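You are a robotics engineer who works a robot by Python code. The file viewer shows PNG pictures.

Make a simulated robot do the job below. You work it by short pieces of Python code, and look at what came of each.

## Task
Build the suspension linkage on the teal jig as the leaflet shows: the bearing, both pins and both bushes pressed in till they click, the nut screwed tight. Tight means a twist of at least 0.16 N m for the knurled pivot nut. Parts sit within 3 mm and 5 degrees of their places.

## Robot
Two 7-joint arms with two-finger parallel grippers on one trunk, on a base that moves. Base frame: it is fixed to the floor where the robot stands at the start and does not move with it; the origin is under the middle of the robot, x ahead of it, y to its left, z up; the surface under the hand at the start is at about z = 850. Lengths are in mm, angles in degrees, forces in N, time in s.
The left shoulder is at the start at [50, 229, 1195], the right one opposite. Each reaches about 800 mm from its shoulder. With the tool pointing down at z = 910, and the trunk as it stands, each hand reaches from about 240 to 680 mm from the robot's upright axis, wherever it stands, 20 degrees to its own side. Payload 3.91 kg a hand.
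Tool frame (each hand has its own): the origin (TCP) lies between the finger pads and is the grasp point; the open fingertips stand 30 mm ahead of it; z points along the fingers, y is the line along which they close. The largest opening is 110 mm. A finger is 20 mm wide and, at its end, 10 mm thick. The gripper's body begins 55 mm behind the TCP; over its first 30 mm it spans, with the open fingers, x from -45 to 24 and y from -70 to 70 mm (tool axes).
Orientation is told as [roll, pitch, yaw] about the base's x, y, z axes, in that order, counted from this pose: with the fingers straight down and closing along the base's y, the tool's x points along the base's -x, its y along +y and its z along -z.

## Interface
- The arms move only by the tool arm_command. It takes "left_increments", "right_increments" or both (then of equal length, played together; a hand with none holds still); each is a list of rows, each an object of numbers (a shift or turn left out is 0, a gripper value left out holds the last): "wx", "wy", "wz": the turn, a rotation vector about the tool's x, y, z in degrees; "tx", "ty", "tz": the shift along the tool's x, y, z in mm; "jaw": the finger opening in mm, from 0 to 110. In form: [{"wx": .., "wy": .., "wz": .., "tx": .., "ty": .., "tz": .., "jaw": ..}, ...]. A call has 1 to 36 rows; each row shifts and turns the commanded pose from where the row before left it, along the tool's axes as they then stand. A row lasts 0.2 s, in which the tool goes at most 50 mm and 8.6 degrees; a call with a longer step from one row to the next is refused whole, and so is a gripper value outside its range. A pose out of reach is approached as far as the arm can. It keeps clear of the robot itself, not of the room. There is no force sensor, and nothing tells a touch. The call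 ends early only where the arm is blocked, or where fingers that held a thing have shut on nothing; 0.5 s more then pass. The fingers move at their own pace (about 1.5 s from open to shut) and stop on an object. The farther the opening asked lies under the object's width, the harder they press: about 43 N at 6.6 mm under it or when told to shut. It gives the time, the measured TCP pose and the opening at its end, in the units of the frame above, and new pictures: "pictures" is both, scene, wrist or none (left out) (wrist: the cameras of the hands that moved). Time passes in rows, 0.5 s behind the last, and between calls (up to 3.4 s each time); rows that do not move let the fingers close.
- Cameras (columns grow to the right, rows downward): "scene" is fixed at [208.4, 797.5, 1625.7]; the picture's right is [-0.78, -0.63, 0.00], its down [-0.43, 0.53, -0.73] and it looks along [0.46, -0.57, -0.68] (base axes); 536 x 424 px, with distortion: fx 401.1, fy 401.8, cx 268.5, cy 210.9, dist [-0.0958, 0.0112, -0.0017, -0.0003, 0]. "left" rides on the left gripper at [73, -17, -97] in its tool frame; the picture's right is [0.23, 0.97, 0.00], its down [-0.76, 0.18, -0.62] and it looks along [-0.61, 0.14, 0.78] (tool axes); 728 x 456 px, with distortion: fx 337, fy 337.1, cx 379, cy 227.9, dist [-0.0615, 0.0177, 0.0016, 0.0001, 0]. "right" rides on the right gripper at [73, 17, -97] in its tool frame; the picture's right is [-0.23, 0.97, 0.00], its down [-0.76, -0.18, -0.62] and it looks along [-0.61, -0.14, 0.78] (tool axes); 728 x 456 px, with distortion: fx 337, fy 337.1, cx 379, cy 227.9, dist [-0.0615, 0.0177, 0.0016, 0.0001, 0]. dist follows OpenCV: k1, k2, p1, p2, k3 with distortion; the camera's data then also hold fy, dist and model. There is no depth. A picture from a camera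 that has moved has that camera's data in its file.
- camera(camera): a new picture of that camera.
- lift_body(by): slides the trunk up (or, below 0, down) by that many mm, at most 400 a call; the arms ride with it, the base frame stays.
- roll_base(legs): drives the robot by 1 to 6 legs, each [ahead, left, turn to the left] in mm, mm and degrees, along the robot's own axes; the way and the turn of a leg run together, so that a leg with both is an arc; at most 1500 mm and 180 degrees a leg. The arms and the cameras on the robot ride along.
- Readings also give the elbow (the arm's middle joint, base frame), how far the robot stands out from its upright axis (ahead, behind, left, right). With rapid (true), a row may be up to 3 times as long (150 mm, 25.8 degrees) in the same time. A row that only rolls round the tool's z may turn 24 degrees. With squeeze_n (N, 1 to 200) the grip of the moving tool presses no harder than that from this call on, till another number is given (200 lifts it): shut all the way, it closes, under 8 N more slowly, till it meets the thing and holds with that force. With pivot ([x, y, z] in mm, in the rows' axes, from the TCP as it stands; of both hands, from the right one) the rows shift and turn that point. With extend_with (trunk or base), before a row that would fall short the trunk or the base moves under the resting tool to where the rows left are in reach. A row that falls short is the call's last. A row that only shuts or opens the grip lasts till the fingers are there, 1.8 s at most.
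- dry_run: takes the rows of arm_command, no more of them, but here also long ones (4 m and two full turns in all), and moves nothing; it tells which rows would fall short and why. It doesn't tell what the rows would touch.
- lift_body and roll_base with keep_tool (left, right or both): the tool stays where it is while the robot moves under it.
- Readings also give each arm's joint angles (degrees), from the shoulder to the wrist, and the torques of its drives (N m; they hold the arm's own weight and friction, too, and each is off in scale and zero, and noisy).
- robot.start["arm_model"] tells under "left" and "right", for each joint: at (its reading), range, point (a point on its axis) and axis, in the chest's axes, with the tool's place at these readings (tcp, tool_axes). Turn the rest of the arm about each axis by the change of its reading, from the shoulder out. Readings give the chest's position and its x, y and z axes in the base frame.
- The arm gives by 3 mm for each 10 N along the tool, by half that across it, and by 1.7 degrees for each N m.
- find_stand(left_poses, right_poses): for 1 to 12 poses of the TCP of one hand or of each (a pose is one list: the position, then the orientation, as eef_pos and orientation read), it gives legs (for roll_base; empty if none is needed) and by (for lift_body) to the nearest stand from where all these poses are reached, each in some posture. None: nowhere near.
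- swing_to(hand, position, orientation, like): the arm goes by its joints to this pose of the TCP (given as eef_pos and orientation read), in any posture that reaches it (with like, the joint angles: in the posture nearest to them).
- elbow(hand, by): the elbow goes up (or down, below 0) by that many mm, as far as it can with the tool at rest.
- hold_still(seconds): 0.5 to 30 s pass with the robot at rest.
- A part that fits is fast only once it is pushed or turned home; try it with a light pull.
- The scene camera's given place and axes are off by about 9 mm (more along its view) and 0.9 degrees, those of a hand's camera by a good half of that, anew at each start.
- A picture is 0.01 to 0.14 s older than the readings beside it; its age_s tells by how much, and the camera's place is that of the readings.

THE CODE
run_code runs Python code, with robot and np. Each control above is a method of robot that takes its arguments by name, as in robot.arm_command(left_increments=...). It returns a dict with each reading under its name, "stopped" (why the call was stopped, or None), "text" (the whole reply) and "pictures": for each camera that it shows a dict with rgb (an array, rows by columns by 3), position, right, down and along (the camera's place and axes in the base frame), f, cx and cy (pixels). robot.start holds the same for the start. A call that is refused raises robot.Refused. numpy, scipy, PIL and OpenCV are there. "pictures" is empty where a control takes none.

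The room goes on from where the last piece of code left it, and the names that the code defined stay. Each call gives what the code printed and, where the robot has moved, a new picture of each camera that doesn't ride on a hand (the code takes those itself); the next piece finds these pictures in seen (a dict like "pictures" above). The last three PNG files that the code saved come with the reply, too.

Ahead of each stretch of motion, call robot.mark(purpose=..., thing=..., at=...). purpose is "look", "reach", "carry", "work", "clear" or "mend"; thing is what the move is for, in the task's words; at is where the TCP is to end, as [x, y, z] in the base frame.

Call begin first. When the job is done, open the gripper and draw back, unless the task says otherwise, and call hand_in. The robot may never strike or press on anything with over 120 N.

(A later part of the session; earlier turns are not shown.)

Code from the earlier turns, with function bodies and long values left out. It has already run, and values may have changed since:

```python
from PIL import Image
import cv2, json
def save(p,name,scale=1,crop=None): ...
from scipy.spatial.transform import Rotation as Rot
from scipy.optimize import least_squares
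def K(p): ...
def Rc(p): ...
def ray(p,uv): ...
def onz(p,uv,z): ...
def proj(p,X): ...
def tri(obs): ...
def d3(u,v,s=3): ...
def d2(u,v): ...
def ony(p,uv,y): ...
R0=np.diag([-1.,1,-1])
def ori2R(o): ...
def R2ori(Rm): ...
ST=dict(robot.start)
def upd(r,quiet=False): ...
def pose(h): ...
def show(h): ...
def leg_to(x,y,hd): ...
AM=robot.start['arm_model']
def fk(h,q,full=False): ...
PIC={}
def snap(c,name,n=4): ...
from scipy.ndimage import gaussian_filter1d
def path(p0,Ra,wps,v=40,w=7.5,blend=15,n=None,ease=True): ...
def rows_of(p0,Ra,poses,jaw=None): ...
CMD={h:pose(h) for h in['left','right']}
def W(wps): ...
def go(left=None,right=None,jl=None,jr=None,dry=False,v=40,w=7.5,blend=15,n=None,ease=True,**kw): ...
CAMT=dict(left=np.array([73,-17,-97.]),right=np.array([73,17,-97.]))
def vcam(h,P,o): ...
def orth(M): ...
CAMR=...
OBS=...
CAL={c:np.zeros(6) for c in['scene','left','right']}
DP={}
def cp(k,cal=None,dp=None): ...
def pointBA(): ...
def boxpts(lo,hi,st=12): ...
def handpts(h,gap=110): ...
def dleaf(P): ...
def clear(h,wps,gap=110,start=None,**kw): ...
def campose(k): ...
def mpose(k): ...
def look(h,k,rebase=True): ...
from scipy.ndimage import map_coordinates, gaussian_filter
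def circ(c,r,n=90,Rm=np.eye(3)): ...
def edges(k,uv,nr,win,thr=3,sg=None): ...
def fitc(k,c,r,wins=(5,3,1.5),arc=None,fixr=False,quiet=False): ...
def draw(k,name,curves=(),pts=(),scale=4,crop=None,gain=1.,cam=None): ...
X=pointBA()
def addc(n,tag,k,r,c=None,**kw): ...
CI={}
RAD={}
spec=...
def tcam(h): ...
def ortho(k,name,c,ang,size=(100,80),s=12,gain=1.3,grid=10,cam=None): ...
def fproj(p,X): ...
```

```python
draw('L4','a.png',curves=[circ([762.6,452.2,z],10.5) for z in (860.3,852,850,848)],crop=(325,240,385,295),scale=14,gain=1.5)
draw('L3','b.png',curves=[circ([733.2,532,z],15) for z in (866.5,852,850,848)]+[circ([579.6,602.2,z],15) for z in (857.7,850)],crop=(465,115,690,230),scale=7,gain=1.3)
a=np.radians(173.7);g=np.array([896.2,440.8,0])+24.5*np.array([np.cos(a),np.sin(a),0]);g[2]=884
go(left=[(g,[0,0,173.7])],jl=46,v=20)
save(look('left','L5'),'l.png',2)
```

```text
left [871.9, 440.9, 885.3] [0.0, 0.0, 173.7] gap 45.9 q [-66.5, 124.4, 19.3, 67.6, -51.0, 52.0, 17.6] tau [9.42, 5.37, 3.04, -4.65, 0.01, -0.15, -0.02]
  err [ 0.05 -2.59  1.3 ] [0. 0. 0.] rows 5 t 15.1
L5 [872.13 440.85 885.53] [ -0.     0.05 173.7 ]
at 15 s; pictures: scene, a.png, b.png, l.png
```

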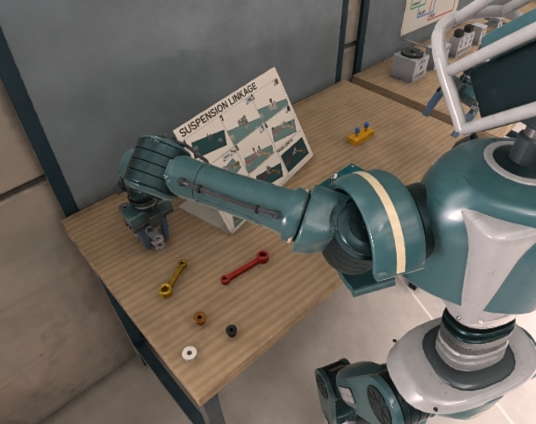

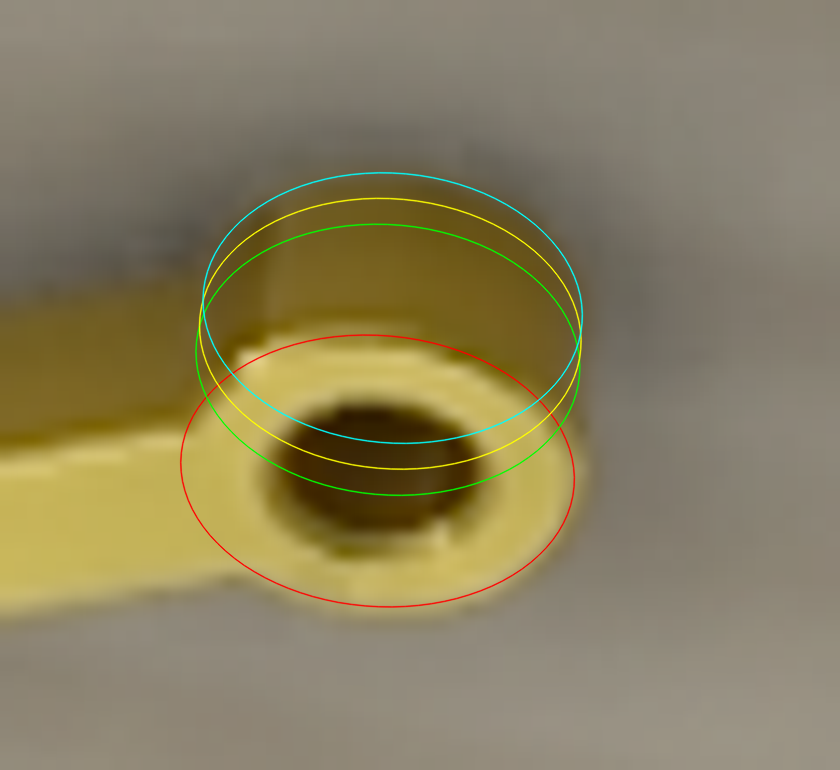

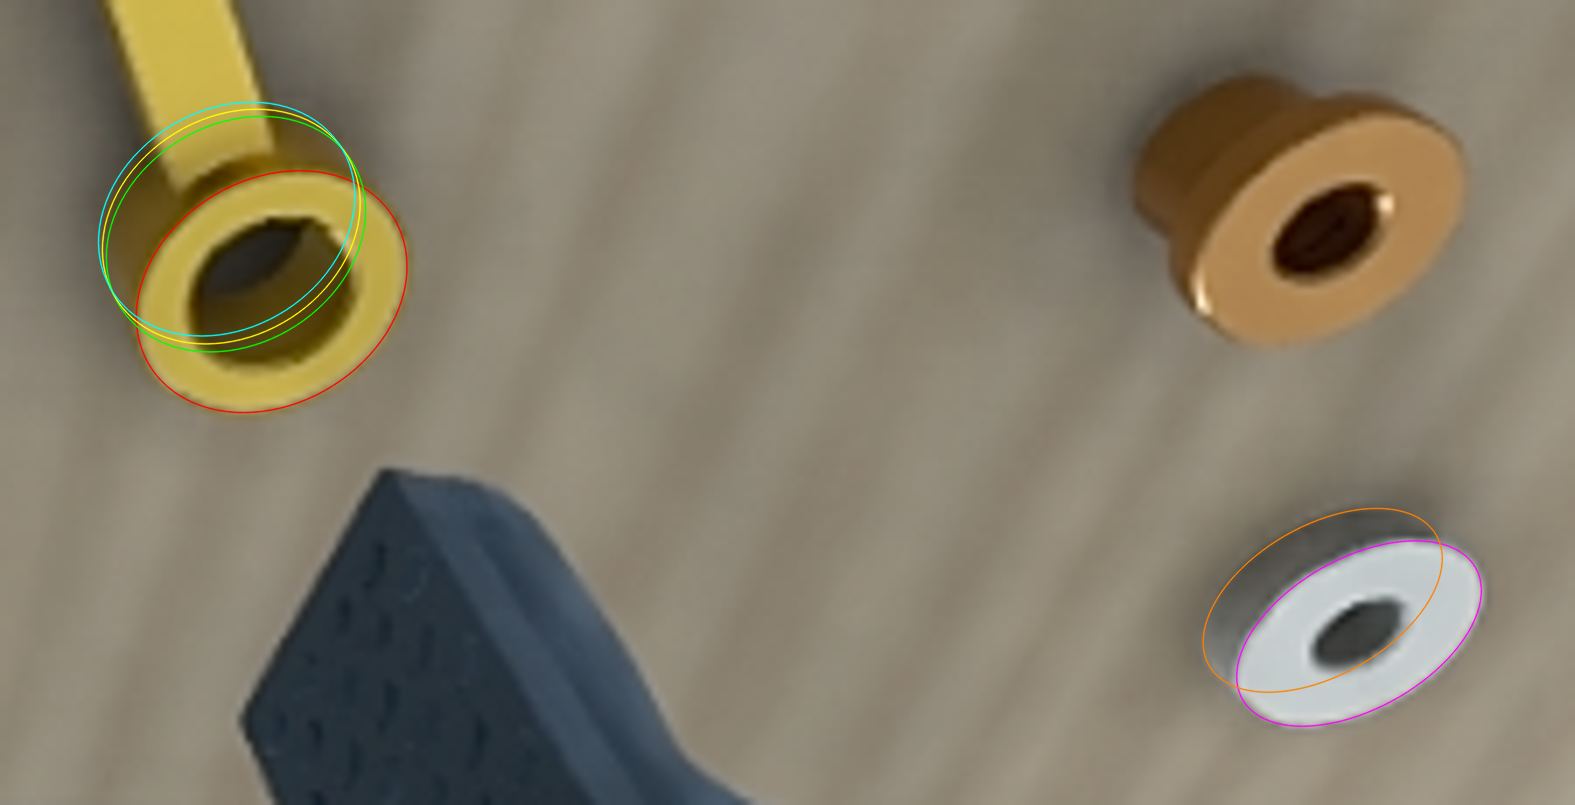

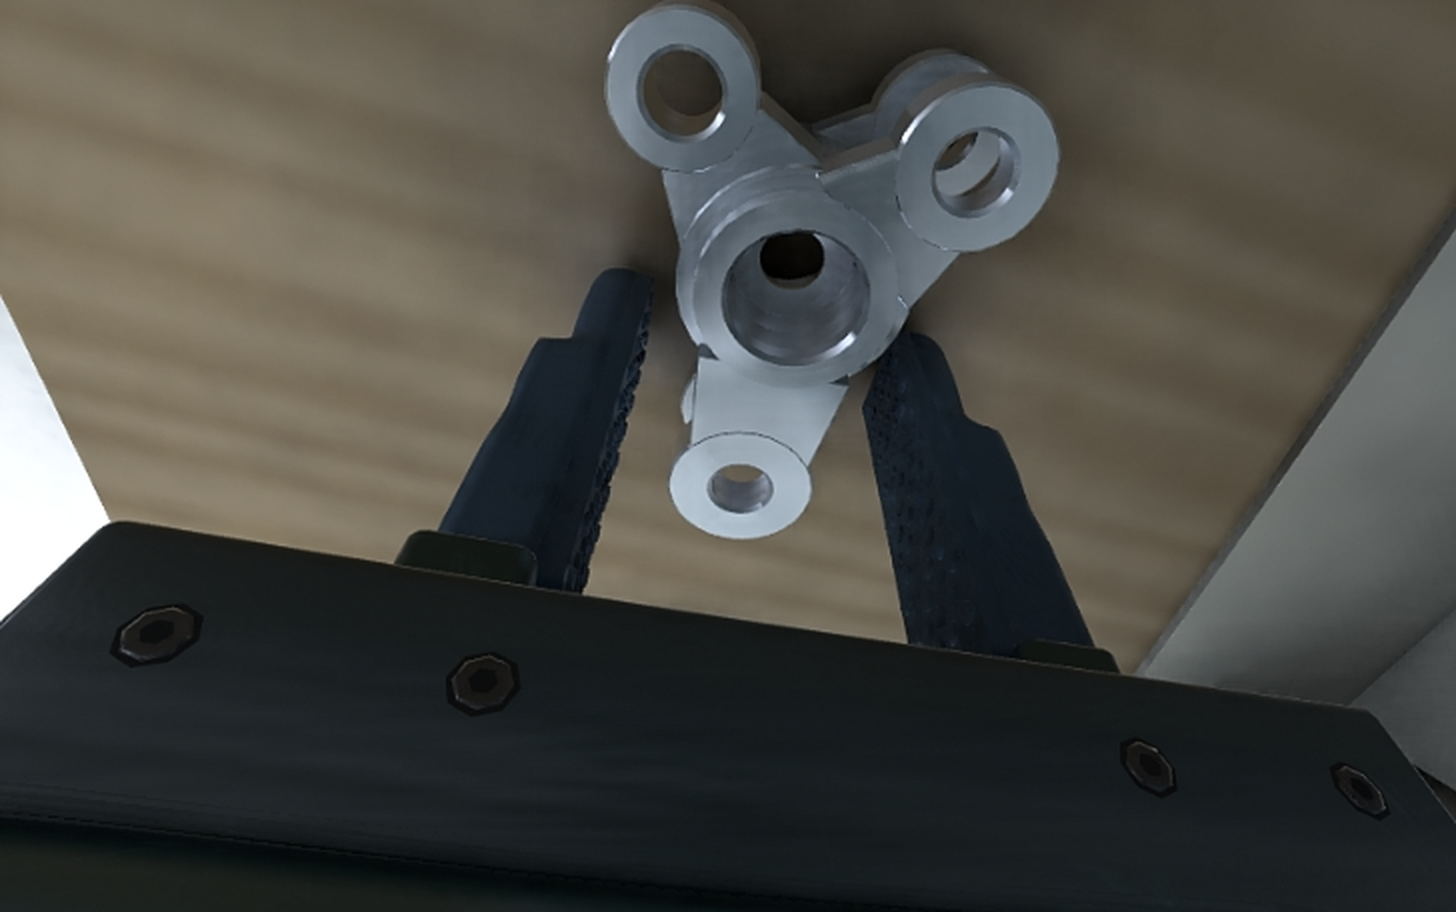

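```python
for n,uv in dict(rkH=(796,297),rkY=(976,171),rkD=(681,94),rkR=(740,487)).items():OBS[n]['L5']=d2(*uv)
for n,t,r in [('rkH','i',11.4),('rkY','o',11.3),('rkY','i',6.3),('rkR','o',13.2),('rkR','i',6.3),('rkD','o',10.3),('rkD','i',6.2)]:
    addc(n,t,'L5',r,c=onz(cp('L5'),OBS[n]['L5'],X[n][2]),wins=(3,2,1.2))
for kk in [('rkY','i','L3'),('rkR','i','L3'),('rkD','i','L3')]:CI.pop(kk)
def fullBA(verbose=True):
    names=list(OBS);pics=sorted({k for o in OBS.values() for k in o if k[0]!='S'}|{k[2] for k in CI if k[2][0]!='S'});rk=sorted({k[:2] for k in CI})
    for n in names:
        if n not in X:X[n]=tri([(cp(k),uv) for k,uv in OBS[n].items()])[0]
    x0=np.r_[np.ravel([CAL[c] for c in['scene','left','right']]),np.ravel([DP.get(k,np.zeros(6)) for k in pics]),np.ravel([X[n] for n in names]),[RAD[k] for k in rk]]
    i1=18+6*len(pics);i2=i1+3*len(names)
    und={kk:np.c_[cv2.undistortPoints(q[::3].reshape(-1,1,2).astype(float),K(PIC[kk[2]]),PIC[kk[2]]['dist']).reshape(-1,2),np.ones(len(q[::3]))] for kk,q in CI.items()}
    hasc={(k[0],k[2]) for k in CI}
    mu={}
    for k in pics:
        P,Q=mpose(k);h=PIC[k]['cam'];mu[k]=np.r_[P+Q@CAMT[h]-PIC[k]['position'],Rot.from_matrix(Q@campose(k)[1].T).as_rotvec(degrees=True)]
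    def un(x): return dict(zip(['scene','left','right'],x[:18].reshape(3,6))),dict(zip(pics,x[18:i1].reshape(-1,6))),dict(zip(names,x[i1:i2].reshape(-1,3))),dict(zip(rk,x[i2:]))
    def f(x):
        cal,dp,Y,rd=un(x);r=[];cams={}
        for k in pics+['S0']:
            c=cams[k]=cp(k,cal[PIC[k]['cam']],dp.get(k,np.zeros(6)));ns=[n for n in names if k in OBS[n] and (n,k) not in hasc]
            if ns:r.append(((fproj(c,[Y[n] for n in ns])-np.array([OBS[n][k] for n in ns]))/0.4).ravel())
        for (n,t,k),d in und.items():
            c=cams[k];D=d@Rc(c).T;s=(Y[n][2]-c['position'][2])/D[:,2];P=c['position']+D*s[:,None]
            r.append((np.linalg.norm(P-Y[n],axis=1)-rd[(n,t)])*c['f']/s/0.9)
        r+=[cal['scene']/[4,4,9,.55,.55,.55],cal['left']/[2,2,7,.4,.4,.4],cal['right']/[2,2,7,.4,.4,.4]]
        for k in pics:r.append((dp[k]-mu[k])/[.5,.5,.5,.07,.07,.07])
        for h,uv in FING.items():
            C=CAMR[h];q=dict(PIC['L1']);o=CAMT[h]+C@cal[h][:3];C=C@Rot.from_rotvec(cal[h][3:],degrees=True).as_matrix();q.update(position=o,right=C[:,0],down=C[:,1],along=C[:,2])
            r.append(((fproj(q,[[9.5,-56.2,30],[-9.5,-56.2,30],[9.5,56.2,30],[-9.5,56.2,30]])-uv)/1.2).ravel())
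        zs=np.array([Y[n][2] for n in['sNR','sFR','sNL','sFL']]);r.append((zs-zs.mean())/.2)
        return np.concatenate(r)
    s=least_squares(f,x0,loss='soft_l1',x_scale='jac',max_nfev=25);cal,dp,Y,rd=un(s.x);CAL.update(cal);DP.update(dp);X.update(Y);RAD.update(rd)
    print(cal,np.sqrt(np.mean(s.fun**2)))
    if verbose:
        for k in pics:print(k,dp[k]-mu[k])
        for n in names:print(n,X[n],{k[1]:round(float(rd[k]),2) for k in rk if k[0]==n})
FING=dict(left=np.array([d2(481,240),d2(483,330),d2(1040,364),d2(1000,435)]),right=np.array([d2(509,378),d2(542,440),d2(1007,273),d2(1008,352)]))
fullBA()
def truep(k):
    c=cp(k);t=tcam(PIC[k]['cam']);Q=Rc(c)@Rc(t).T;return c['position']-Q@t['position'],Q
P,Q=truep('L5')
for n in['rkH','rkR','rkY','rkD']:print(n,Q.T@(X[n]-P))
```

```text
L5 c [894.16 439.06 879.29] r 11.64 n 86 rms 0.05
L5 c [915.94 416.19 876.22] r 11.54 n 75 rms 0.06
L5 c [916.   416.22 876.22] r 6.45 n 87 rms 0.05
L5 c [853.77 443.46 879.  ] r 13.47 n 90 rms 0.08
L5 c [853.89 443.46 879.  ] r 6.38 n 90 rms 0.05
L5 c [920.33 458.87 873.4 ] r 10.29 n 79 rms 0.07
L5 c [920.33 458.82 873.4 ] r 6.36 n 86 rms 0.03
{'scene': array([-0.22,  1.42, 10.57, -0.85, -0.4 ,  0.19]), 'left': array([-1.09,  0.1 ,  9.69, -0.73, -0.11, -0.35]), 'right': array([ 0.38, -0.14, -5.71, -0.22,  0.21, -0.06])} 0.5150980045194338
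L0 [ 0.09  0.16  0.49  0.04 -0.1  -0.06]
L1 [-0.21 -0.18 -0.03 -0.06  0.05  0.06]
L3 [-0.15 -0.13  0.12 -0.01  0.04 -0.06]
L4 [ 0.05 -0.48  0.05 -0.03 -0.02  0.01]
L5 [ 0.09  1.09 -0.74  0.04 -0.01  0.05]
R0 [-0.02 -0.19 -0.08 -0.01 -0.   -0.05]
R1 [ 0.18  0.1  -0.03 -0.   -0.03  0.02]
R2 [-0.04  0.13  0.06 -0.02  0.    0.02]
sNR [ 500.73 -114.3   865.58] {}
sFR [ 635.35 -133.76  865.55] {}
sNL [545.39 198.35 865.62] {}
sFL [679.92 179.51 865.67] {}
post [612.8   14.43 937.48] {}
dow [636.56  -7.36 897.66] {}
boss [613.4   13.44 875.22] {}
bush1 [475.08  89.41 868.89] {}
bush2 [545.2  512.61 870.27] {}
bearing [617.53 533.92 871.55] {'i': 6.1, 'o': 13.6}
redB [624.3  314.37 867.4 ] {'i': 9.39, 'o': 15.05}
redS [650.15 421.38 862.65] {'i': 6.08, 'o': 10.71}
yelB [733.13 531.37 867.87] {'i': 9.43, 'o': 14.63}
yelS [763.01 451.76 862.08] {'i': 5.55, 'o': 10.17}
lfL [738.79 302.33 856.71] {}
lfR [ 768.19 -115.72  856.68] {}
pin1 [ 703.48 -275.99  900.7 ] {}
pin2 [ 695.84 -325.94  899.92] {}
nut [1032.89  422.76  868.92] {'i': 5.38, 'o': 16.62}
washer [580.51 601.54 858.8 ] {'i': 5.58, 'o': 14.86}
rkH [895.3  440.48 880.88] {'i': 11.3}
rkY [916.57 418.45 878.33] {'i': 6.22, 'o': 11.16}
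rkD [920.55 459.75 874.39] {'i': 6.23, 'o': 10.12}
rkR [856.44 444.77 880.97] {'i': 6.19, 'o': 13.18}
rkH [23.08 -1.06  3.92]
rkR [-16.01  -1.1    3.79]
rkY [46.62 18.52  6.47]
rkD [ 46.07 -22.96  10.45]
at 15 s; pictures: none, as the robot has not moved
```

```python
def rel(h,d=(0,0,0),wz=0,tool=False,wv=None):
    P,Q=CMD[h];d=np.array(d,float);return (P+(Q@d if tool else d),Rot.from_rotvec([0,0,wz] if wv is None else wv,degrees=True).as_matrix()@Q)
def jaw(h,g,**kw):
    r=upd(robot.arm_command(**{h+'_increments':[{'jaw':g}]},**kw));show(h);return r
go(left=[rel('left',[-1.3,-1.1,1.5],tool=True)],jl=15,n=2)
jaw('left',15)
look('left','L6',rebase=False)
robot.mark(purpose='carry',thing='rocker',at=[615,38,908])
go(left=[([850,450,970],[0,0,173.7])],v=30)
save(look('left','L7'),'l.png',2)
def tfit(k,c,r,**kw):
    """fit a circle normal to tool z; c in tool frame"""
    global cp
    t=dict(tcam(PIC[k]['cam']));o=cp;cp=lambda *a:t
    try: return fitc(k,c,r,**kw)
    finally: cp=o
RK={}
for k in['L6','L7']:
  for n,c,r in[('H',[24.4,0,2.4],11.3),('R',[-14.7,0,2.3],6.2),('Y',[47.9,19.6,5],6.2),('D',[47.4,-21.9,9],6.2)]:RK[n]=tfit(k,c,r,wins=(4,2,1.2))
```

```text
left [870.4, 444.4, 883.1] [0.0, 0.0, 173.7] gap 25.0 q [-66.3, 124.1, 19.0, 68.1, -51.3, 51.7, 17.7] tau [9.48, 4.64, 2.74, -3.67, -0.04, -0.06, -0.02]
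  err [-0.56  2.32 -0.93] [ 0.    0.05 -0.  ] rows 2 t 15.7
left [870.3, 444.6, 883.1] [0.0, 0.0, 173.7] gap 24.3 q [-66.3, 124.0, 19.0, 68.1, -51.3, 51.7, 17.7] tau [9.19, 5.07, 2.88, -4.08, 0.02, 0.13, -0.01]
L6 [870.48 444.21 883.28] [  0.02   0.06 173.71]
left [847.2, 452.2, 969.7] [0.0, 0.0, 173.7] gap 24.3 q [-42.6, 120.3, 9.0, 79.7, -57.6, 60.3, 22.9] tau [8.35, 10.74, 4.26, -4.33, 0.02, -0.14, -0.01]
  err [-2.8  2.2 -0.3] [0. 0. 0.] rows 5 t 17.8
L7 [847.68 452.3  969.83] [ -0.03   0.05 173.7 ]
L6 c [24.76  0.01  2.4 ] r 11.36 n 80 rms 0.05
L6 c [-14.43  -0.35   2.3 ] r 6.22 n 90 rms 0.04
L6 c [48.28 19.9   5.  ] r 6.25 n 88 rms 0.03
L6 c [ 47.79 -22.08   9.  ] r 5.89 n 66 rms 0.08
L7 c [24.78  0.    2.4 ] r 11.37 n 83 rms 0.06
L7 c [-14.42  -0.36   2.3 ] r 6.23 n 90 rms 0.05
L7 c [48.29 19.87  5.  ] r 6.25 n 88 rms 0.03
L7 c [ 47.7  -22.03   9.  ] r 5.89 n 63 rms 0.08
at 18 s; pictures: scene, l.png
```

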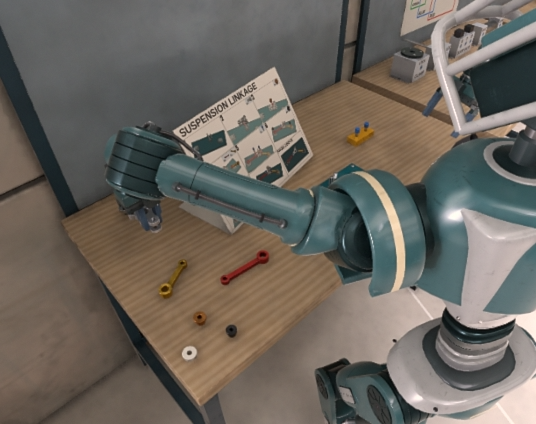

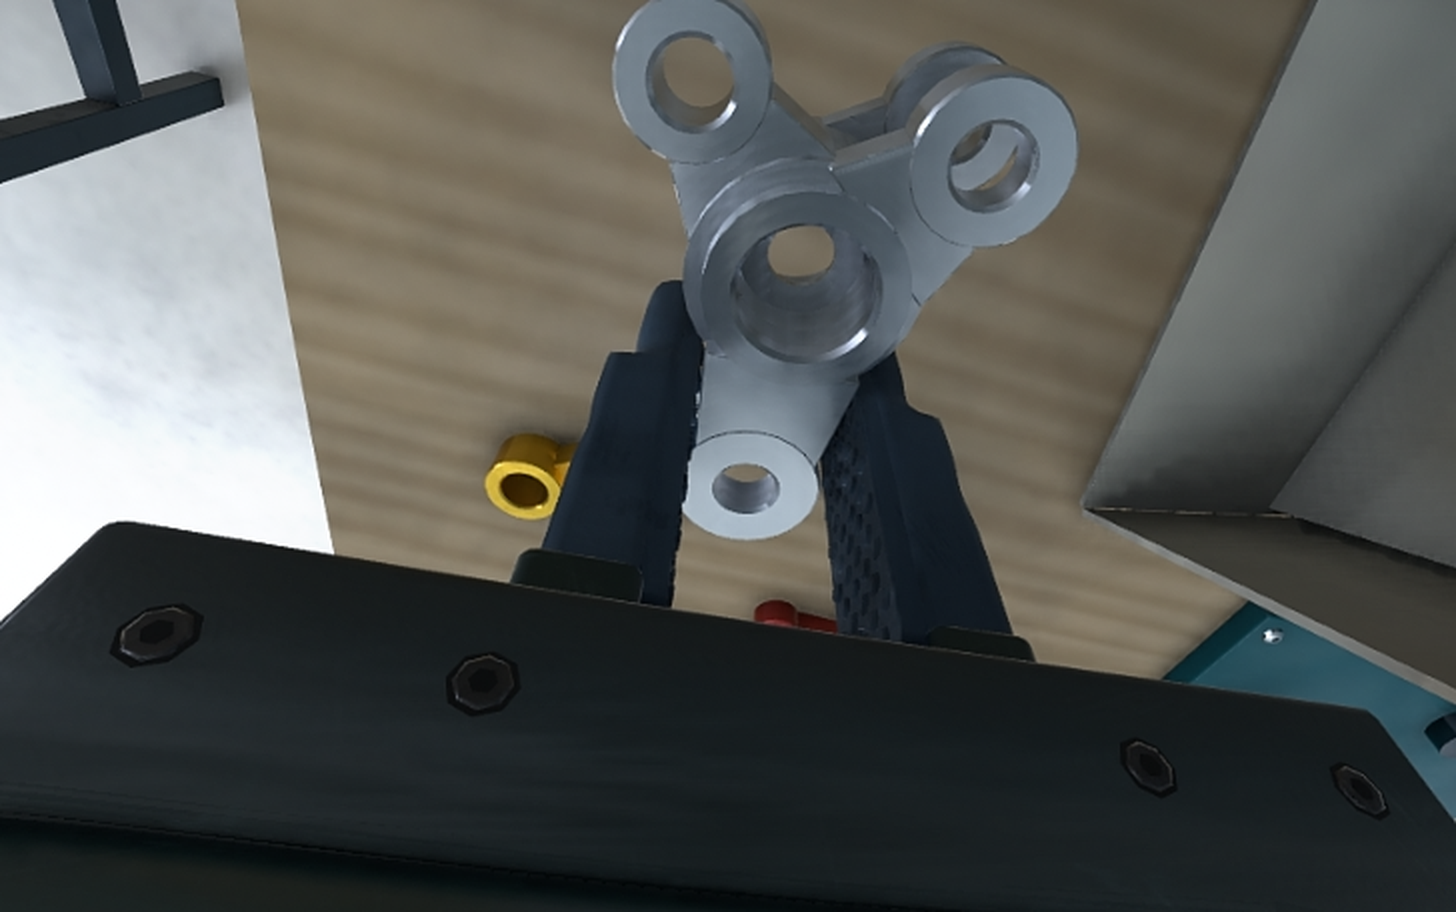

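```python
CMD['left']=(mpose('L7')[0]+[1.9,0,-.7],mpose('L7')[1])
def look(h,k,rebase=False):
    p=snap(h,k);P,Q=mpose(k);print(k,P,R2ori(Q),'minus cmd',P-CMD[h][0]);p['cmd']=CMD[h]
    DP[k]=np.r_[P+Q@CAMT[h]-p['position'],Rot.from_matrix(Q@campose(k)[1].T).as_rotvec(degrees=True)];return p
def rest(s=.5): upd(robot.hold_still(seconds=s))
w1=[([730,420,985],[0,0,155]),([680,260,990],[0,0,128]),([668,42,988],[0,0,94])]
clear('left',w1,gap=25,blend=40);go(left=w1,blend=40,dry=True)
go(left=w1,blend=40)
rest();show('left')
save(look('left','L8'),'l.png',2);save(look('right','R3'),'r.png',4,(250,60,530,300))
```

```text
leaflet 41 other hand 257 zmin 939.5
15 rows left hand would fall short: row 13, 14, 15 (row 13: joint 1, 2 at its end (1 is at the shoulder); short by 38.0 mm and 6.0 degrees; another posture of the arm reaches the last pose; with extend_with the robot looks for a place from which the rows are in reach)
left [671.5, 125.8, 991.3] [0.3, 0.5, 107.1] gap 24.3 q [-66.5, 146.5, 55.5, 98.8, -72.4, 66.8, 16.9] tau [12.04, 0.71, 4.77, -2.47, 0.01, -0.21, 0.0]
  err [ 3.5 83.8  3.3] [-0.55  0.2  13.1 ] rows 15 t 20.8
left [671.8, 125.9, 991.3] [0.3, 0.4, 107.1] gap 24.3 q [-66.4, 146.5, 55.4, 98.8, -72.3, 66.8, 16.9] tau [12.1, 1.36, 4.92, -2.59, 0.05, -0.08, -0.02]
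L8 [671.62 125.33 991.46] [  0.33   0.39 107.03] minus cmd [ 3.62 83.33  3.46]
R3 [ 440.21 -261.98 1049.19] [ -0.05 -32.09  61.95] minus cmd [ 0.21 -1.98 -0.81]
at 21 s; pictures: scene, l.png, r.png
```

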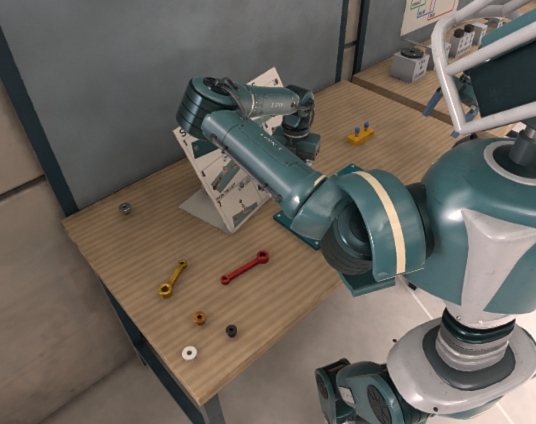

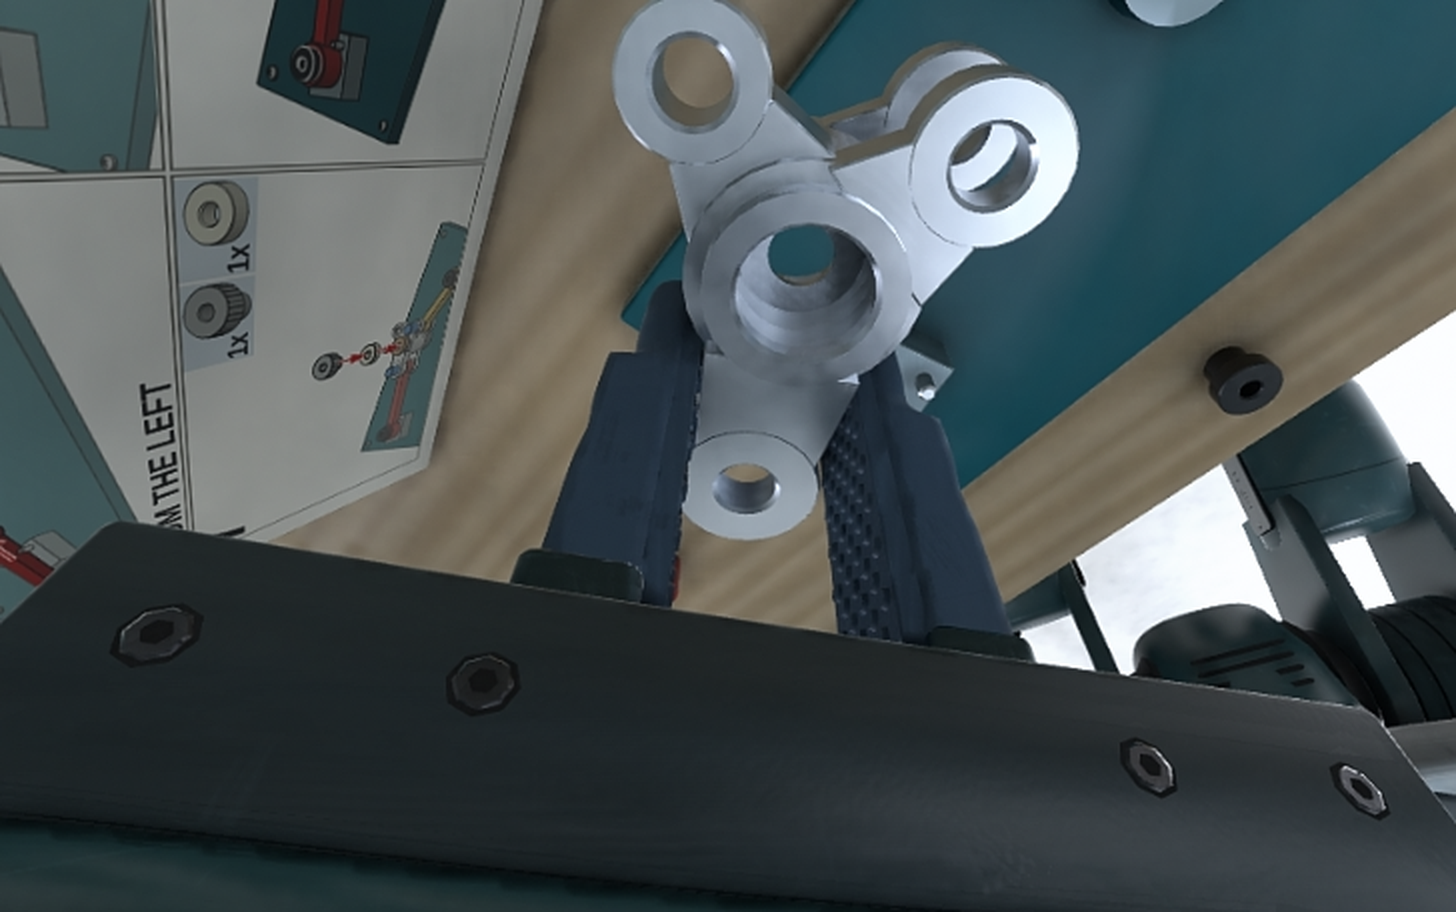

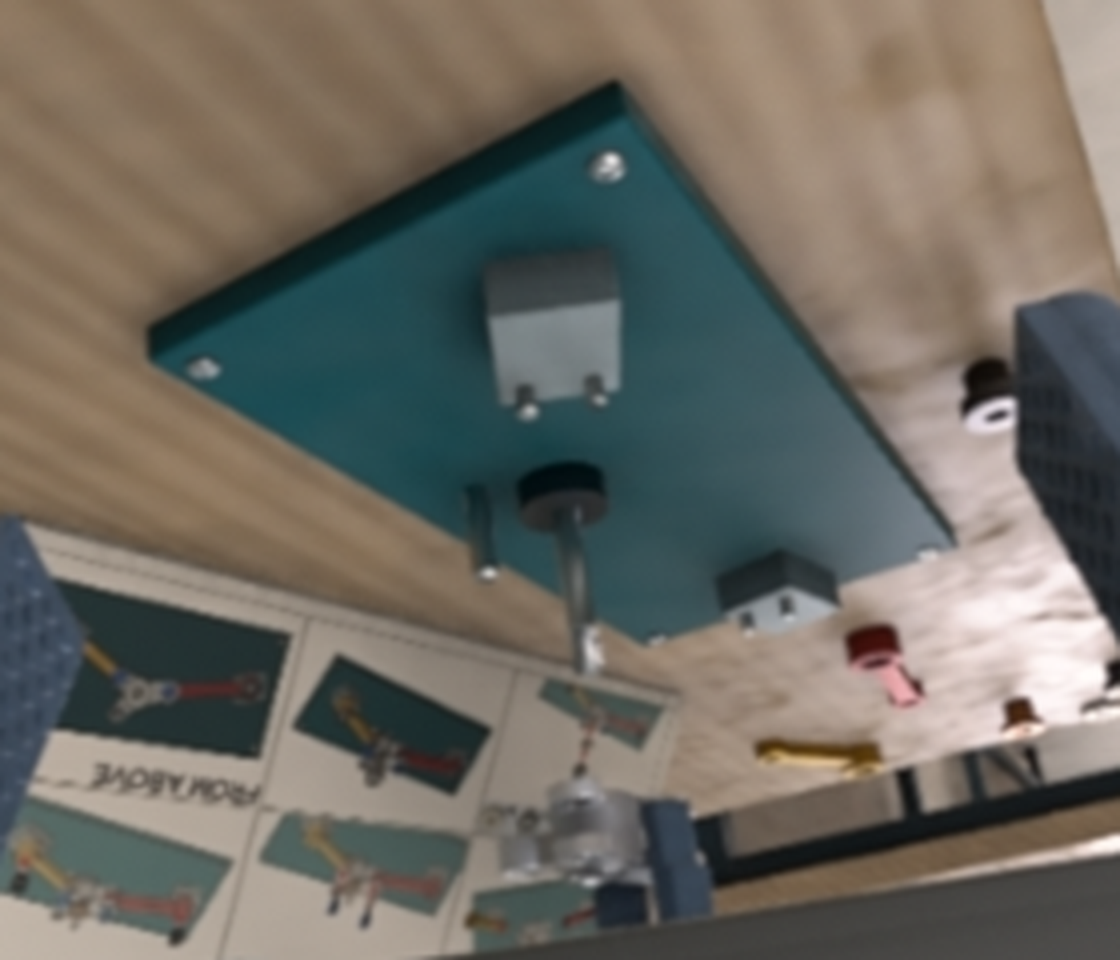

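```python
print(ST['text'])
def fkc(h,q):
    m=AM[h]; T=np.eye(3); t=np.zeros(3); pts=[];axs=[]
    for i in range(7):
        ax=np.array(m['axis'][i]);ax=ax/np.linalg.norm(ax);p=np.array(m['point'][i])
        pts.append(T@p+t);axs.append(T@ax)
        Ri=Rot.from_rotvec(ax*np.radians(q[i]-m['at'][i])).as_matrix()
        t=t+T@(p-Ri@p);T=T@Ri
    return T@np.array(m['tcp'])+t,T@np.array(m['tool_axes']).T,np.array(pts),np.array(axs)
for h in['left','right']:
    z=fkc(h,np.zeros(7));print(z)
```

```text
t: 21.3
left_eef_pos: [671.8, 125.9, 991.3]
left_orientation: [0.3, 0.4, 107.1]
left_finger_gap: 24.3
left_joint angles: [-66.4, 146.5, 55.4, 98.8, -72.3, 66.8, 16.9]
left_joint torques: [12.1, 1.36, 4.92, -2.59, 0.05, -0.08, -0.02]
left_elbow: [655.3, 407.6, 1291.3]
right_eef_pos: [440.1, -261.8, 1049.5]
right_orientation: [-0.1, -32.1, 61.9]
right_finger_gap: 109.8
right_joint angles: [79.1, 58.0, -71.1, 82.1, 113.5, -88.8, -71.5]
right_joint torques: [12.9, 2.37, 6.48, 1.56, 0.26, 0.08, -0.03]
right_elbow: [103.6, -274.1, 1163.6]
trunk travel left (down, up): [-415.0, 88.0]
robot x, y, heading: [185.7, 255.6, -34.1]
stands out: [574.0, 295.0, 459.0, 546.0]
chest position: [187.4, 255.3, 1195.6]
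chest axes: [[0.8273, -0.5617, -0.0001], [0.5617, 0.8273, 0.0], [0.0001, 0.0, 1.0]]
(array([  50.17,  229.03, -800.03]), array([[-1.,  0.,  0.],
       [ 0.,  1.,  0.],
       [-0.,  0., -1.]]), array([[  50.  ,  164.6 ,    0.  ],
       [  50.  ,  229.  ,    0.  ],
       [  49.98,  228.99,  -93.01],
       [  70.06,  229.01, -310.05],
       [  50.14,  228.95, -406.08],
       [  50.14,  229.  , -610.03],
       [  50.16,  229.  , -665.03]]), array([[ 0., -1.,  0.],
       [ 1.,  0.,  0.],
       [-0., -0.,  1.],
       [-0., -1., -0.],
       [-0., -0.,  1.],
       [-0., -1., -0.],
       [-0., -0.,  1.]]))
(array([  50.1 , -229.03, -800.05]), array([[-1.,  0., -0.],
       [ 0.,  1.,  0.],
       [ 0.,  0., -1.]]), array([[  50.  , -164.6 ,    0.  ],
       [  50.  , -229.  ,    0.  ],
       [  50.01, -228.98,  -92.98],
       [  69.97, -229.03, -310.06],
       [  50.07, -228.99, -406.06],
       [  50.1 , -229.01, -610.05],
       [  50.09, -229.02, -665.05]]), array([[ 0., -1.,  0.],
       [-1.,  0., -0.],
       [ 0., -0., -1.],
       [-0., -1.,  0.],
       [-0., -0., -1.],
       [-0., -1.,  0.],
       [-0.,  0., -1.]]))
at 21 s; pictures: none, as the robot has not moved
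```

```python
import warnings;warnings.filterwarnings('ignore')
LIM=np.array(AM['left']['range']);MIR=np.diag([1,-1,1.])
def wrap(a):return (a+180)%360-180
def ik(h,P,o,stand=None,step=5):
    """stand=(x,y,heading,chest z). returns q (n,7), elbow pos in world"""
    if stand is None:stand=(*ST['chest position'][:2],ST['robot x, y, heading'][2],ST['chest position'][2])
    C=Rot.from_euler('z',stand[2],degrees=True).as_matrix();c=np.array([stand[0],stand[1],stand[3]])
    Q=C.T@(ori2R(o) if np.ndim(o)==1 else o)@R0;p=C.T@(np.array(P)-c)
    M=MIR if h=='right' else np.eye(3);Q=M@Q@M;p=M@p
    w=p+Q@[0,0,190]-[50,229,0];d=np.linalg.norm(w);a=np.hypot(310,20);b=np.hypot(300,20)
    if d>a+b-.2:return np.zeros((0,7)),np.zeros((0,3))
    q4=np.pi-np.arccos((a*a+b*b-d*d)/2/a/b)+np.arctan2(20,310)+np.arctan2(20,300)
    R4=Rot.from_rotvec([0,-q4,0]);w0=np.array([20,0,-310])+R4.apply([-20,0,-300])
    A_=Rot.align_vectors([w],[w0])[0];Rs=Rot.from_rotvec(np.outer(np.radians(np.arange(0,360,step)),w/d))*A_
    e=Rs.as_euler('YXZ',degrees=True)*[-1,1,1];f=((Rs*R4).inv()*Rot.from_matrix(Q)).as_euler('ZYZ',degrees=True)*[1,-1,1]
    e2=wrap(e*[1,-1,1]+180);f2=wrap(f*[1,-1,1]+[180,0,180]);El=(Rs.apply([20,0,-310])+[50,229,0])@M@C.T+c
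    return np.concatenate([np.c_[x,np.full(len(e),np.degrees(q4)),y] for x in(e,e2) for y in(f,f2)]),np.tile(El,(4,1))
def marg(h,P,o,stand=None,hi=None,wr=None):
    q,E=ik(h,P,o,stand)
    if not len(q):return -99,None
    m=np.minimum(q-LIM[:,0],LIM[:,1]-q).min(1);m[E[:,2]<1000]=-98
    if hi is not None:m[(np.abs(q[:,1])>90)!=hi]=-97
    if wr is not None:m[np.sign(q[:,5])!=wr]=-97
    i=m.argmax();return round(m[i]),np.round(q[i])
print(marg('left',[671.8,125.9,991.3],[0,0,107],hi=True,wr=1))
KP=dict(rkHov=([611,39,985],94),rkSet=([611,39,908],94),bear=([617,534,885],170),red=([635,360,883],76),redSet=([612,120,915],270),yel=([745,500,883],110),yelSet=([545,-70,912],230),bush1=([475,89,885],120),bush2=([545,512,885],170),wash=([580,601,883],170),pin=([696,-326,915],120),nut=([1033,423,885],173))
for st in [None,(187,255,-34,1095),(187,255,-60,1195),(187,255,-60,1120),(200,150,-40,1120),(230,200,-70,1120),(230,120,-60,1120)]:
    for hi in(True,False):print(st,hi,{k:marg('left',P,[0,0,y],st,hi,1)[0] for k,(P,y) in KP.items()})
print(marg('left',[668,42,988],[0,0,94],hi=False,wr=1),marg('left',[668,42,988],[0,0,94],hi=False,wr=-1))
```

```text
(-1, array([-64., 148.,  52.,  98., -70.,  65.,  16.]))
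None True {'rkHov': -13, 'rkSet': -17, 'bear': 17, 'red': 17, 'redSet': -6, 'yel': 42, 'yelSet': -90, 'bush1': -20, 'bush2': 3, 'wash': 18, 'pin': -99, 'nut': -99}
None False {'rkHov': 38, 'rkSet': 40, 'bear': 17, 'red': 17, 'redSet': 7, 'yel': 34, 'yelSet': 21, 'bush1': 31, 'bush2': 3, 'wash': 18, 'pin': -99, 'nut': -99}
(187, 255, -34, 1095) True {'rkHov': -11, 'rkSet': -12, 'bear': 12, 'red': 12, 'redSet': 0, 'yel': 38, 'yelSet': -88, 'bush1': -14, 'bush2': -3, 'wash': 10, 'pin': -99, 'nut': -99}
(187, 255, -34, 1095) False {'rkHov': 34, 'rkSet': 37, 'bear': 12, 'red': 12, 'redSet': 6, 'yel': 26, 'yelSet': 20, 'bush1': 26, 'bush2': -3, 'wash': 13, 'pin': -99, 'nut': -99}
(187, 255, -60, 1195) True {'rkHov': 15, 'rkSet': 7, 'bear': 19, 'red': 6, 'redSet': 16, 'yel': 23, 'yelSet': -6, 'bush1': -1, 'bush2': 7, 'wash': 25, 'pin': -99, 'nut': -99}
(187, 255, -60, 1195) False {'rkHov': 27, 'rkSet': 29, 'bear': 19, 'red': 6, 'redSet': 16, 'yel': 25, 'yelSet': 8, 'bush1': 10, 'bush2': 7, 'wash': 25, 'pin': -99, 'nut': -99}
(187, 255, -60, 1120) True {'rkHov': 19, 'rkSet': 15, 'bear': 11, 'red': 1, 'redSet': 13, 'yel': 10, 'yelSet': -2, 'bush1': 5, 'bush2': 1, 'wash': 21, 'pin': -99, 'nut': -99}
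(187, 255, -60, 1120) False {'rkHov': 27, 'rkSet': 27, 'bear': 14, 'red': 1, 'redSet': 13, 'yel': 29, 'yelSet': 7, 'bush1': 5, 'bush2': 1, 'wash': 21, 'pin': -99, 'nut': -99}
(200, 150, -40, 1120) True {'rkHov': 12, 'rkSet': 6, 'bear': 7, 'red': 7, 'redSet': 7, 'yel': 28, 'yelSet': -10, 'bush1': 0, 'bush2': 2, 'wash': 12, 'pin': -99, 'nut': -99}
(200, 150, -40, 1120) False {'rkHov': 25, 'rkSet': 24, 'bear': 23, 'red': 7, 'redSet': 7, 'yel': 33, 'yelSet': 12, 'bush1': 0, 'bush2': 10, 'wash': 30, 'pin': -99, 'nut': -99}
(230, 200, -70, 1120) True {'rkHov': 5, 'rkSet': 4, 'bear': 23, 'red': -1, 'redSet': -8, 'yel': 18, 'yelSet': 0, 'bush1': -15, 'bush2': 14, 'wash': -6, 'pin': -20, 'nut': 24}
(230, 200, -70, 1120) False {'rkHov': 5, 'rkSet': 4, 'bear': 25, 'red': -1, 'redSet': -8, 'yel': 11, 'yelSet': 1, 'bush1': -15, 'bush2': 14, 'wash': -1, 'pin': 23, 'nut': 24}
(230, 120, -60, 1120) True {'rkHov': 0, 'rkSet': -1, 'bear': 28, 'red': 5, 'redSet': -10, 'yel': 21, 'yelSet': 1, 'bush1': -22, 'bush2': 22, 'wash': 18, 'pin': -16, 'nut': -99}
(230, 120, -60, 1120) False {'rkHov': 0, 'rkSet': -1, 'bear': 34, 'red': 5, 'redSet': -10, 'yel': 15, 'yelSet': 2, 'bush1': -22, 'bush2': 23, 'wash': 37, 'pin': 34, 'nut': -99}
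(38, array([ 100.,   22., -108.,   82.,  -78.,   77.,    5.])) (1, array([ 121.,    7., -145.,   82.,  138.,  -54.,  171.]))
at 21 s; pictures: none, as the robot has not moved
```

```python
c=cp('S1');ax=np.array([186.5,255.5]);a=np.radians(-34.15);ef=np.array([np.cos(a),np.sin(a)]);el=np.array([-np.sin(a),np.cos(a)])
for z in(700,750,800,850):
    P=onz(c,[d3(*u) for u in[(1163,1080),(1200,1180),(1290,1245),(1420,1225),(1540,1190),(1605,1130),(1590,1000),(1240,975),(1185,1020)]],z)[:,:2]-ax
    print(z,np.round(np.c_[P@ef,P@el]).tolist())
KP=dict(rkHov=([611,39,985],[94],True),rkSet=([611,39,908],[94],True),bear=([617,534,885],[130,200],False),red=([635,360,883],[76,256],False),redSet=([612,120,915],[270,90],False),yel=([745,500,883],[110,290],False),yelSet=([545,-70,912],[230,50],False),bush1=([475,89,885],[60,150],False),bush2=([545,512,885],[130,200],False),wash=([580,601,883],[130,200],False),bushY=([535,-88,925],[60,150],False),pin=([696,-326,915],[60,150],False),nut=([1033,423,885],[173],False))
def ev(st):return {k:max(marg('left',P,[0,0,y],st,hi,1)[0] for y in ys) for k,(P,ys,hi) in KP.items()}
for st in [(187,255,-58,1195),(215,250,-65,1150),(225,250,-70,1120),(215,220,-70,1100),(200,200,-60,1150),(180,160,-55,1170),(150,150,-55,1195),(170,180,-55,1195)]:print(st,ev(st),marg('right',*CMD['right'],st)[0])
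```

```text
700 [[55.0, 63.0], [-27.0, 75.0], [-93.0, 35.0], [-114.0, -67.0], [-125.0, -173.0], [-104.0, -257.0], [-4.0, -328.0], [120.0, -47.0], [97.0, 20.0]]
750 [[37.0, 85.0], [-41.0, 96.0], [-103.0, 58.0], [-123.0, -38.0], [-133.0, -139.0], [-113.0, -218.0], [-19.0, -285.0], [98.0, -20.0], [77.0, 44.0]]
800 [[19.0, 106.0], [-55.0, 117.0], [-114.0, 81.0], [-132.0, -10.0], [-142.0, -104.0], [-123.0, -179.0], [-34.0, -243.0], [76.0, 8.0], [56.0, 68.0]]
850 [[0.0, 128.0], [-69.0, 138.0], [-124.0, 104.0], [-141.0, 19.0], [-150.0, -70.0], [-133.0, -140.0], [-49.0, -200.0], [55.0, 36.0], [36.0, 91.0]]
(187, 255, -58, 1195) {'rkHov': 12, 'rkSet': 5, 'bear': 18, 'red': 7, 'redSet': 17, 'yel': 36, 'yelSet': 39, 'bush1': 11, 'bush2': 6, 'wash': 24, 'bushY': 40, 'pin': -99, 'nut': -99} 32
(215, 250, -65, 1150) {'rkHov': 18, 'rkSet': 17, 'bear': 15, 'red': -2, 'redSet': 5, 'yel': 31, 'yelSet': 35, 'bush1': 0, 'bush2': 4, 'wash': 24, 'bushY': 37, 'pin': -99, 'nut': 20} 26
(225, 250, -70, 1120) {'rkHov': 14, 'rkSet': 13, 'bear': 16, 'red': -5, 'redSet': -1, 'yel': 30, 'yelSet': 29, 'bush1': -6, 'bush2': 5, 'wash': 25, 'bushY': 33, 'pin': -99, 'nut': 32} 16
(215, 220, -70, 1100) {'rkHov': 11, 'rkSet': 8, 'bear': 22, 'red': -2, 'redSet': -3, 'yel': 35, 'yelSet': 23, 'bush1': -12, 'bush2': 11, 'wash': 32, 'bushY': 27, 'pin': -99, 'nut': 10} 20
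(200, 200, -60, 1150) {'rkHov': 15, 'rkSet': 16, 'bear': 23, 'red': 3, 'redSet': 4, 'yel': 39, 'yelSet': 30, 'bush1': -5, 'bush2': 11, 'wash': 32, 'bushY': 33, 'pin': -99, 'nut': -99} 35
(180, 160, -55, 1170) {'rkHov': 16, 'rkSet': 17, 'bear': 31, 'red': 11, 'redSet': 7, 'yel': 43, 'yelSet': 29, 'bush1': -5, 'bush2': 19, 'wash': 40, 'bushY': 31, 'pin': -99, 'nut': -99} 42
(150, 150, -55, 1195) {'rkHov': 19, 'rkSet': 17, 'bear': 39, 'red': 19, 'redSet': 13, 'yel': 39, 'yelSet': 31, 'bush1': -1, 'bush2': 26, 'wash': 48, 'bushY': 33, 'pin': -99, 'nut': -99} 42
(170, 180, -55, 1195) {'rkHov': 20, 'rkSet': 13, 'bear': 31, 'red': 13, 'redSet': 12, 'yel': 37, 'yelSet': 35, 'bush1': 2, 'bush2': 18, 'wash': 39, 'bushY': 37, 'pin': -99, 'nut': -99} 41
at 21 s; pictures: none, as the robot has not moved
```

```python
st=(175,215,-57,1195);print(ev(st))
r=upd(robot.roll_base(legs=[leg_to(*st[:3])],keep_tool='both'));print(r['text'])
look('left','L9');look('right','R4');CMD['left']=mpose('L9');CMD['right']=mpose('R4')
_go=go
def go(*a,**k):
    if k.get('dry'):return _go(*a,**k)
    import io,contextlib
    with contextlib.redirect_stdout(io.StringIO()): r=_go(*a,**dict(k,dry=True))
    if 'every row is in reach' not in r['text']: raise RuntimeError(r['text'])
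    return _go(*a,**k)
for P in([665,48,985],[660,55,985]):print(proj(vcam('left',P,[0,0,94]),[X['post'],X['boss'],X['dow'],X['sNL'],X['sFL']]))
go(left=[([665,48,985],[0,0,94]),([611,39,980],[0,0,94]),([611,39,905],[0,0,94])],dry=True)
```

```text
{'rkHov': 19, 'rkSet': 10, 'bear': 25, 'red': 10, 'redSet': 14, 'yel': 37, 'yelSet': 40, 'bush1': 6, 'bush2': 13, 'wash': 32, 'bushY': 39, 'pin': -99, 'nut': -99}
t: 25.3
left_eef_pos: [672.0, 125.3, 991.4]
left_orientation: [0.1, 0.2, 107.1]
left_finger_gap: 24.3
left_joint angles: [-43.1, 97.3, 37.7, 123.4, -88.6, 82.2, 22.2]
left_joint torques: [5.34, 7.86, 4.92, -0.42, 0.02, -0.14, -0.02]
left_elbow: [677.4, 421.3, 1222.9]
right_eef_pos: [441.1, -262.7, 1048.7]
right_orientation: [0.1, -31.8, 61.7]
right_finger_gap: 109.8
right_joint angles: [84.1, 16.7, -74.0, 58.2, 108.7, -92.2, -75.9]
right_joint torques: [17.15, 0.76, 5.59, 2.18, 0.2, 0.09, -0.05]
right_elbow: [117.5, -240.8, 1168.4]
trunk travel left (down, up): [-414.0, 89.0]
robot x, y, heading: [174.9, 216.4, -57.0]
stands out: [647.0, 295.0, 601.0, 370.0]
chest position: [175.9, 215.7, 1193.3]
chest axes: [[0.5427, -0.8399, -0.0002], [0.8399, 0.5427, -0.0002], [0.0003, -0.0001, 1.0]]
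L9 [672.37 124.61 991.67] [  0.13   0.22 107.02] minus cmd [ 4.37 82.61  3.67]
R4 [ 440.79 -263.02 1049.33] [  0.23 -31.83  61.62] minus cmd [ 0.79 -3.02 -0.67]
[[511.79 129.21]
 [478.86  86.78]
 [466.75  44.31]
 [450.72 293.37]
 [317.82 249.58]]
[[509.97 111.26]
 [476.62  72.37]
 [463.64  25.78]
 [449.05 287.77]
 [313.56 242.46]]
7 rows every row is in reach
at 25 s; pictures: scene
```

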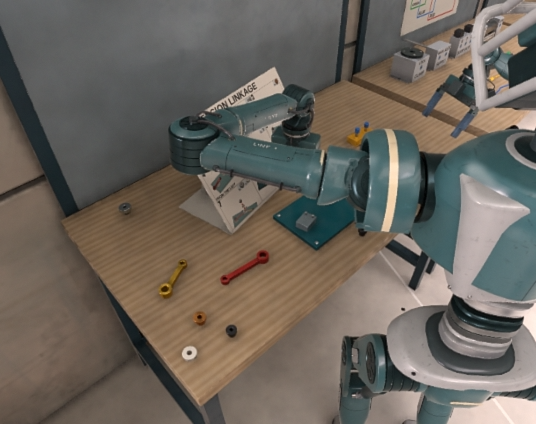

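```python
for P in([690,15,982],[675,5,982],[670,10,982],[680,15,982],[705,45,982]):print(P,proj(vcam('left',P,[0,0,94]),[X['post'],X['boss'],X['dow'],X['sNL'],X['sFL']]).round().tolist())
go(left=[([678,12,982],[0,0,94])]);rest()
save(look('left','L10'),'l.png',2);save(look('right','R5'),'r.png',5,(250,60,530,300))
```

```text
[690, 15, 982] [[523.0, 204.0], [491.0, 149.0], [483.0, 122.0], [460.0, 320.0], [337.0, 283.0]]
[675, 5, 982] [[488.0, 212.0], [464.0, 156.0], [451.0, 131.0], [443.0, 323.0], [319.0, 286.0]]
[670, 10, 982] [[484.0, 202.0], [460.0, 147.0], [446.0, 120.0], [440.0, 320.0], [315.0, 282.0]]
[680, 15, 982] [[506.0, 199.0], [477.0, 145.0], [466.0, 117.0], [451.0, 318.0], [327.0, 281.0]]
[705, 45, 982] [[584.0, 163.0], [536.0, 114.0], [535.0, 78.0], [486.0, 305.0], [361.0, 264.0]]
left [675.9, 12.7, 982.9] [-0.3, 0.1, 94.0] gap 24.3 q [-53.3, 127.3, 37.1, 106.1, -74.1, 63.8, 10.8] tau [10.24, 4.06, 4.59, -2.59, 0.08, 0.07, -0.09]
  err [-2.1  0.7  0.9] [-0.08 -0.31  0.  ] rows 5 t 27.4
L10 [678.37  12.83 982.78] [-0.25  0.12 93.95] minus cmd [0.37 0.83 0.78]
R5 [ 440.51 -263.08 1049.44] [  0.21 -31.83  61.62] minus cmd [-0.29 -0.06  0.11]
at 28 s; pictures: scene, l.png, r.png
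```

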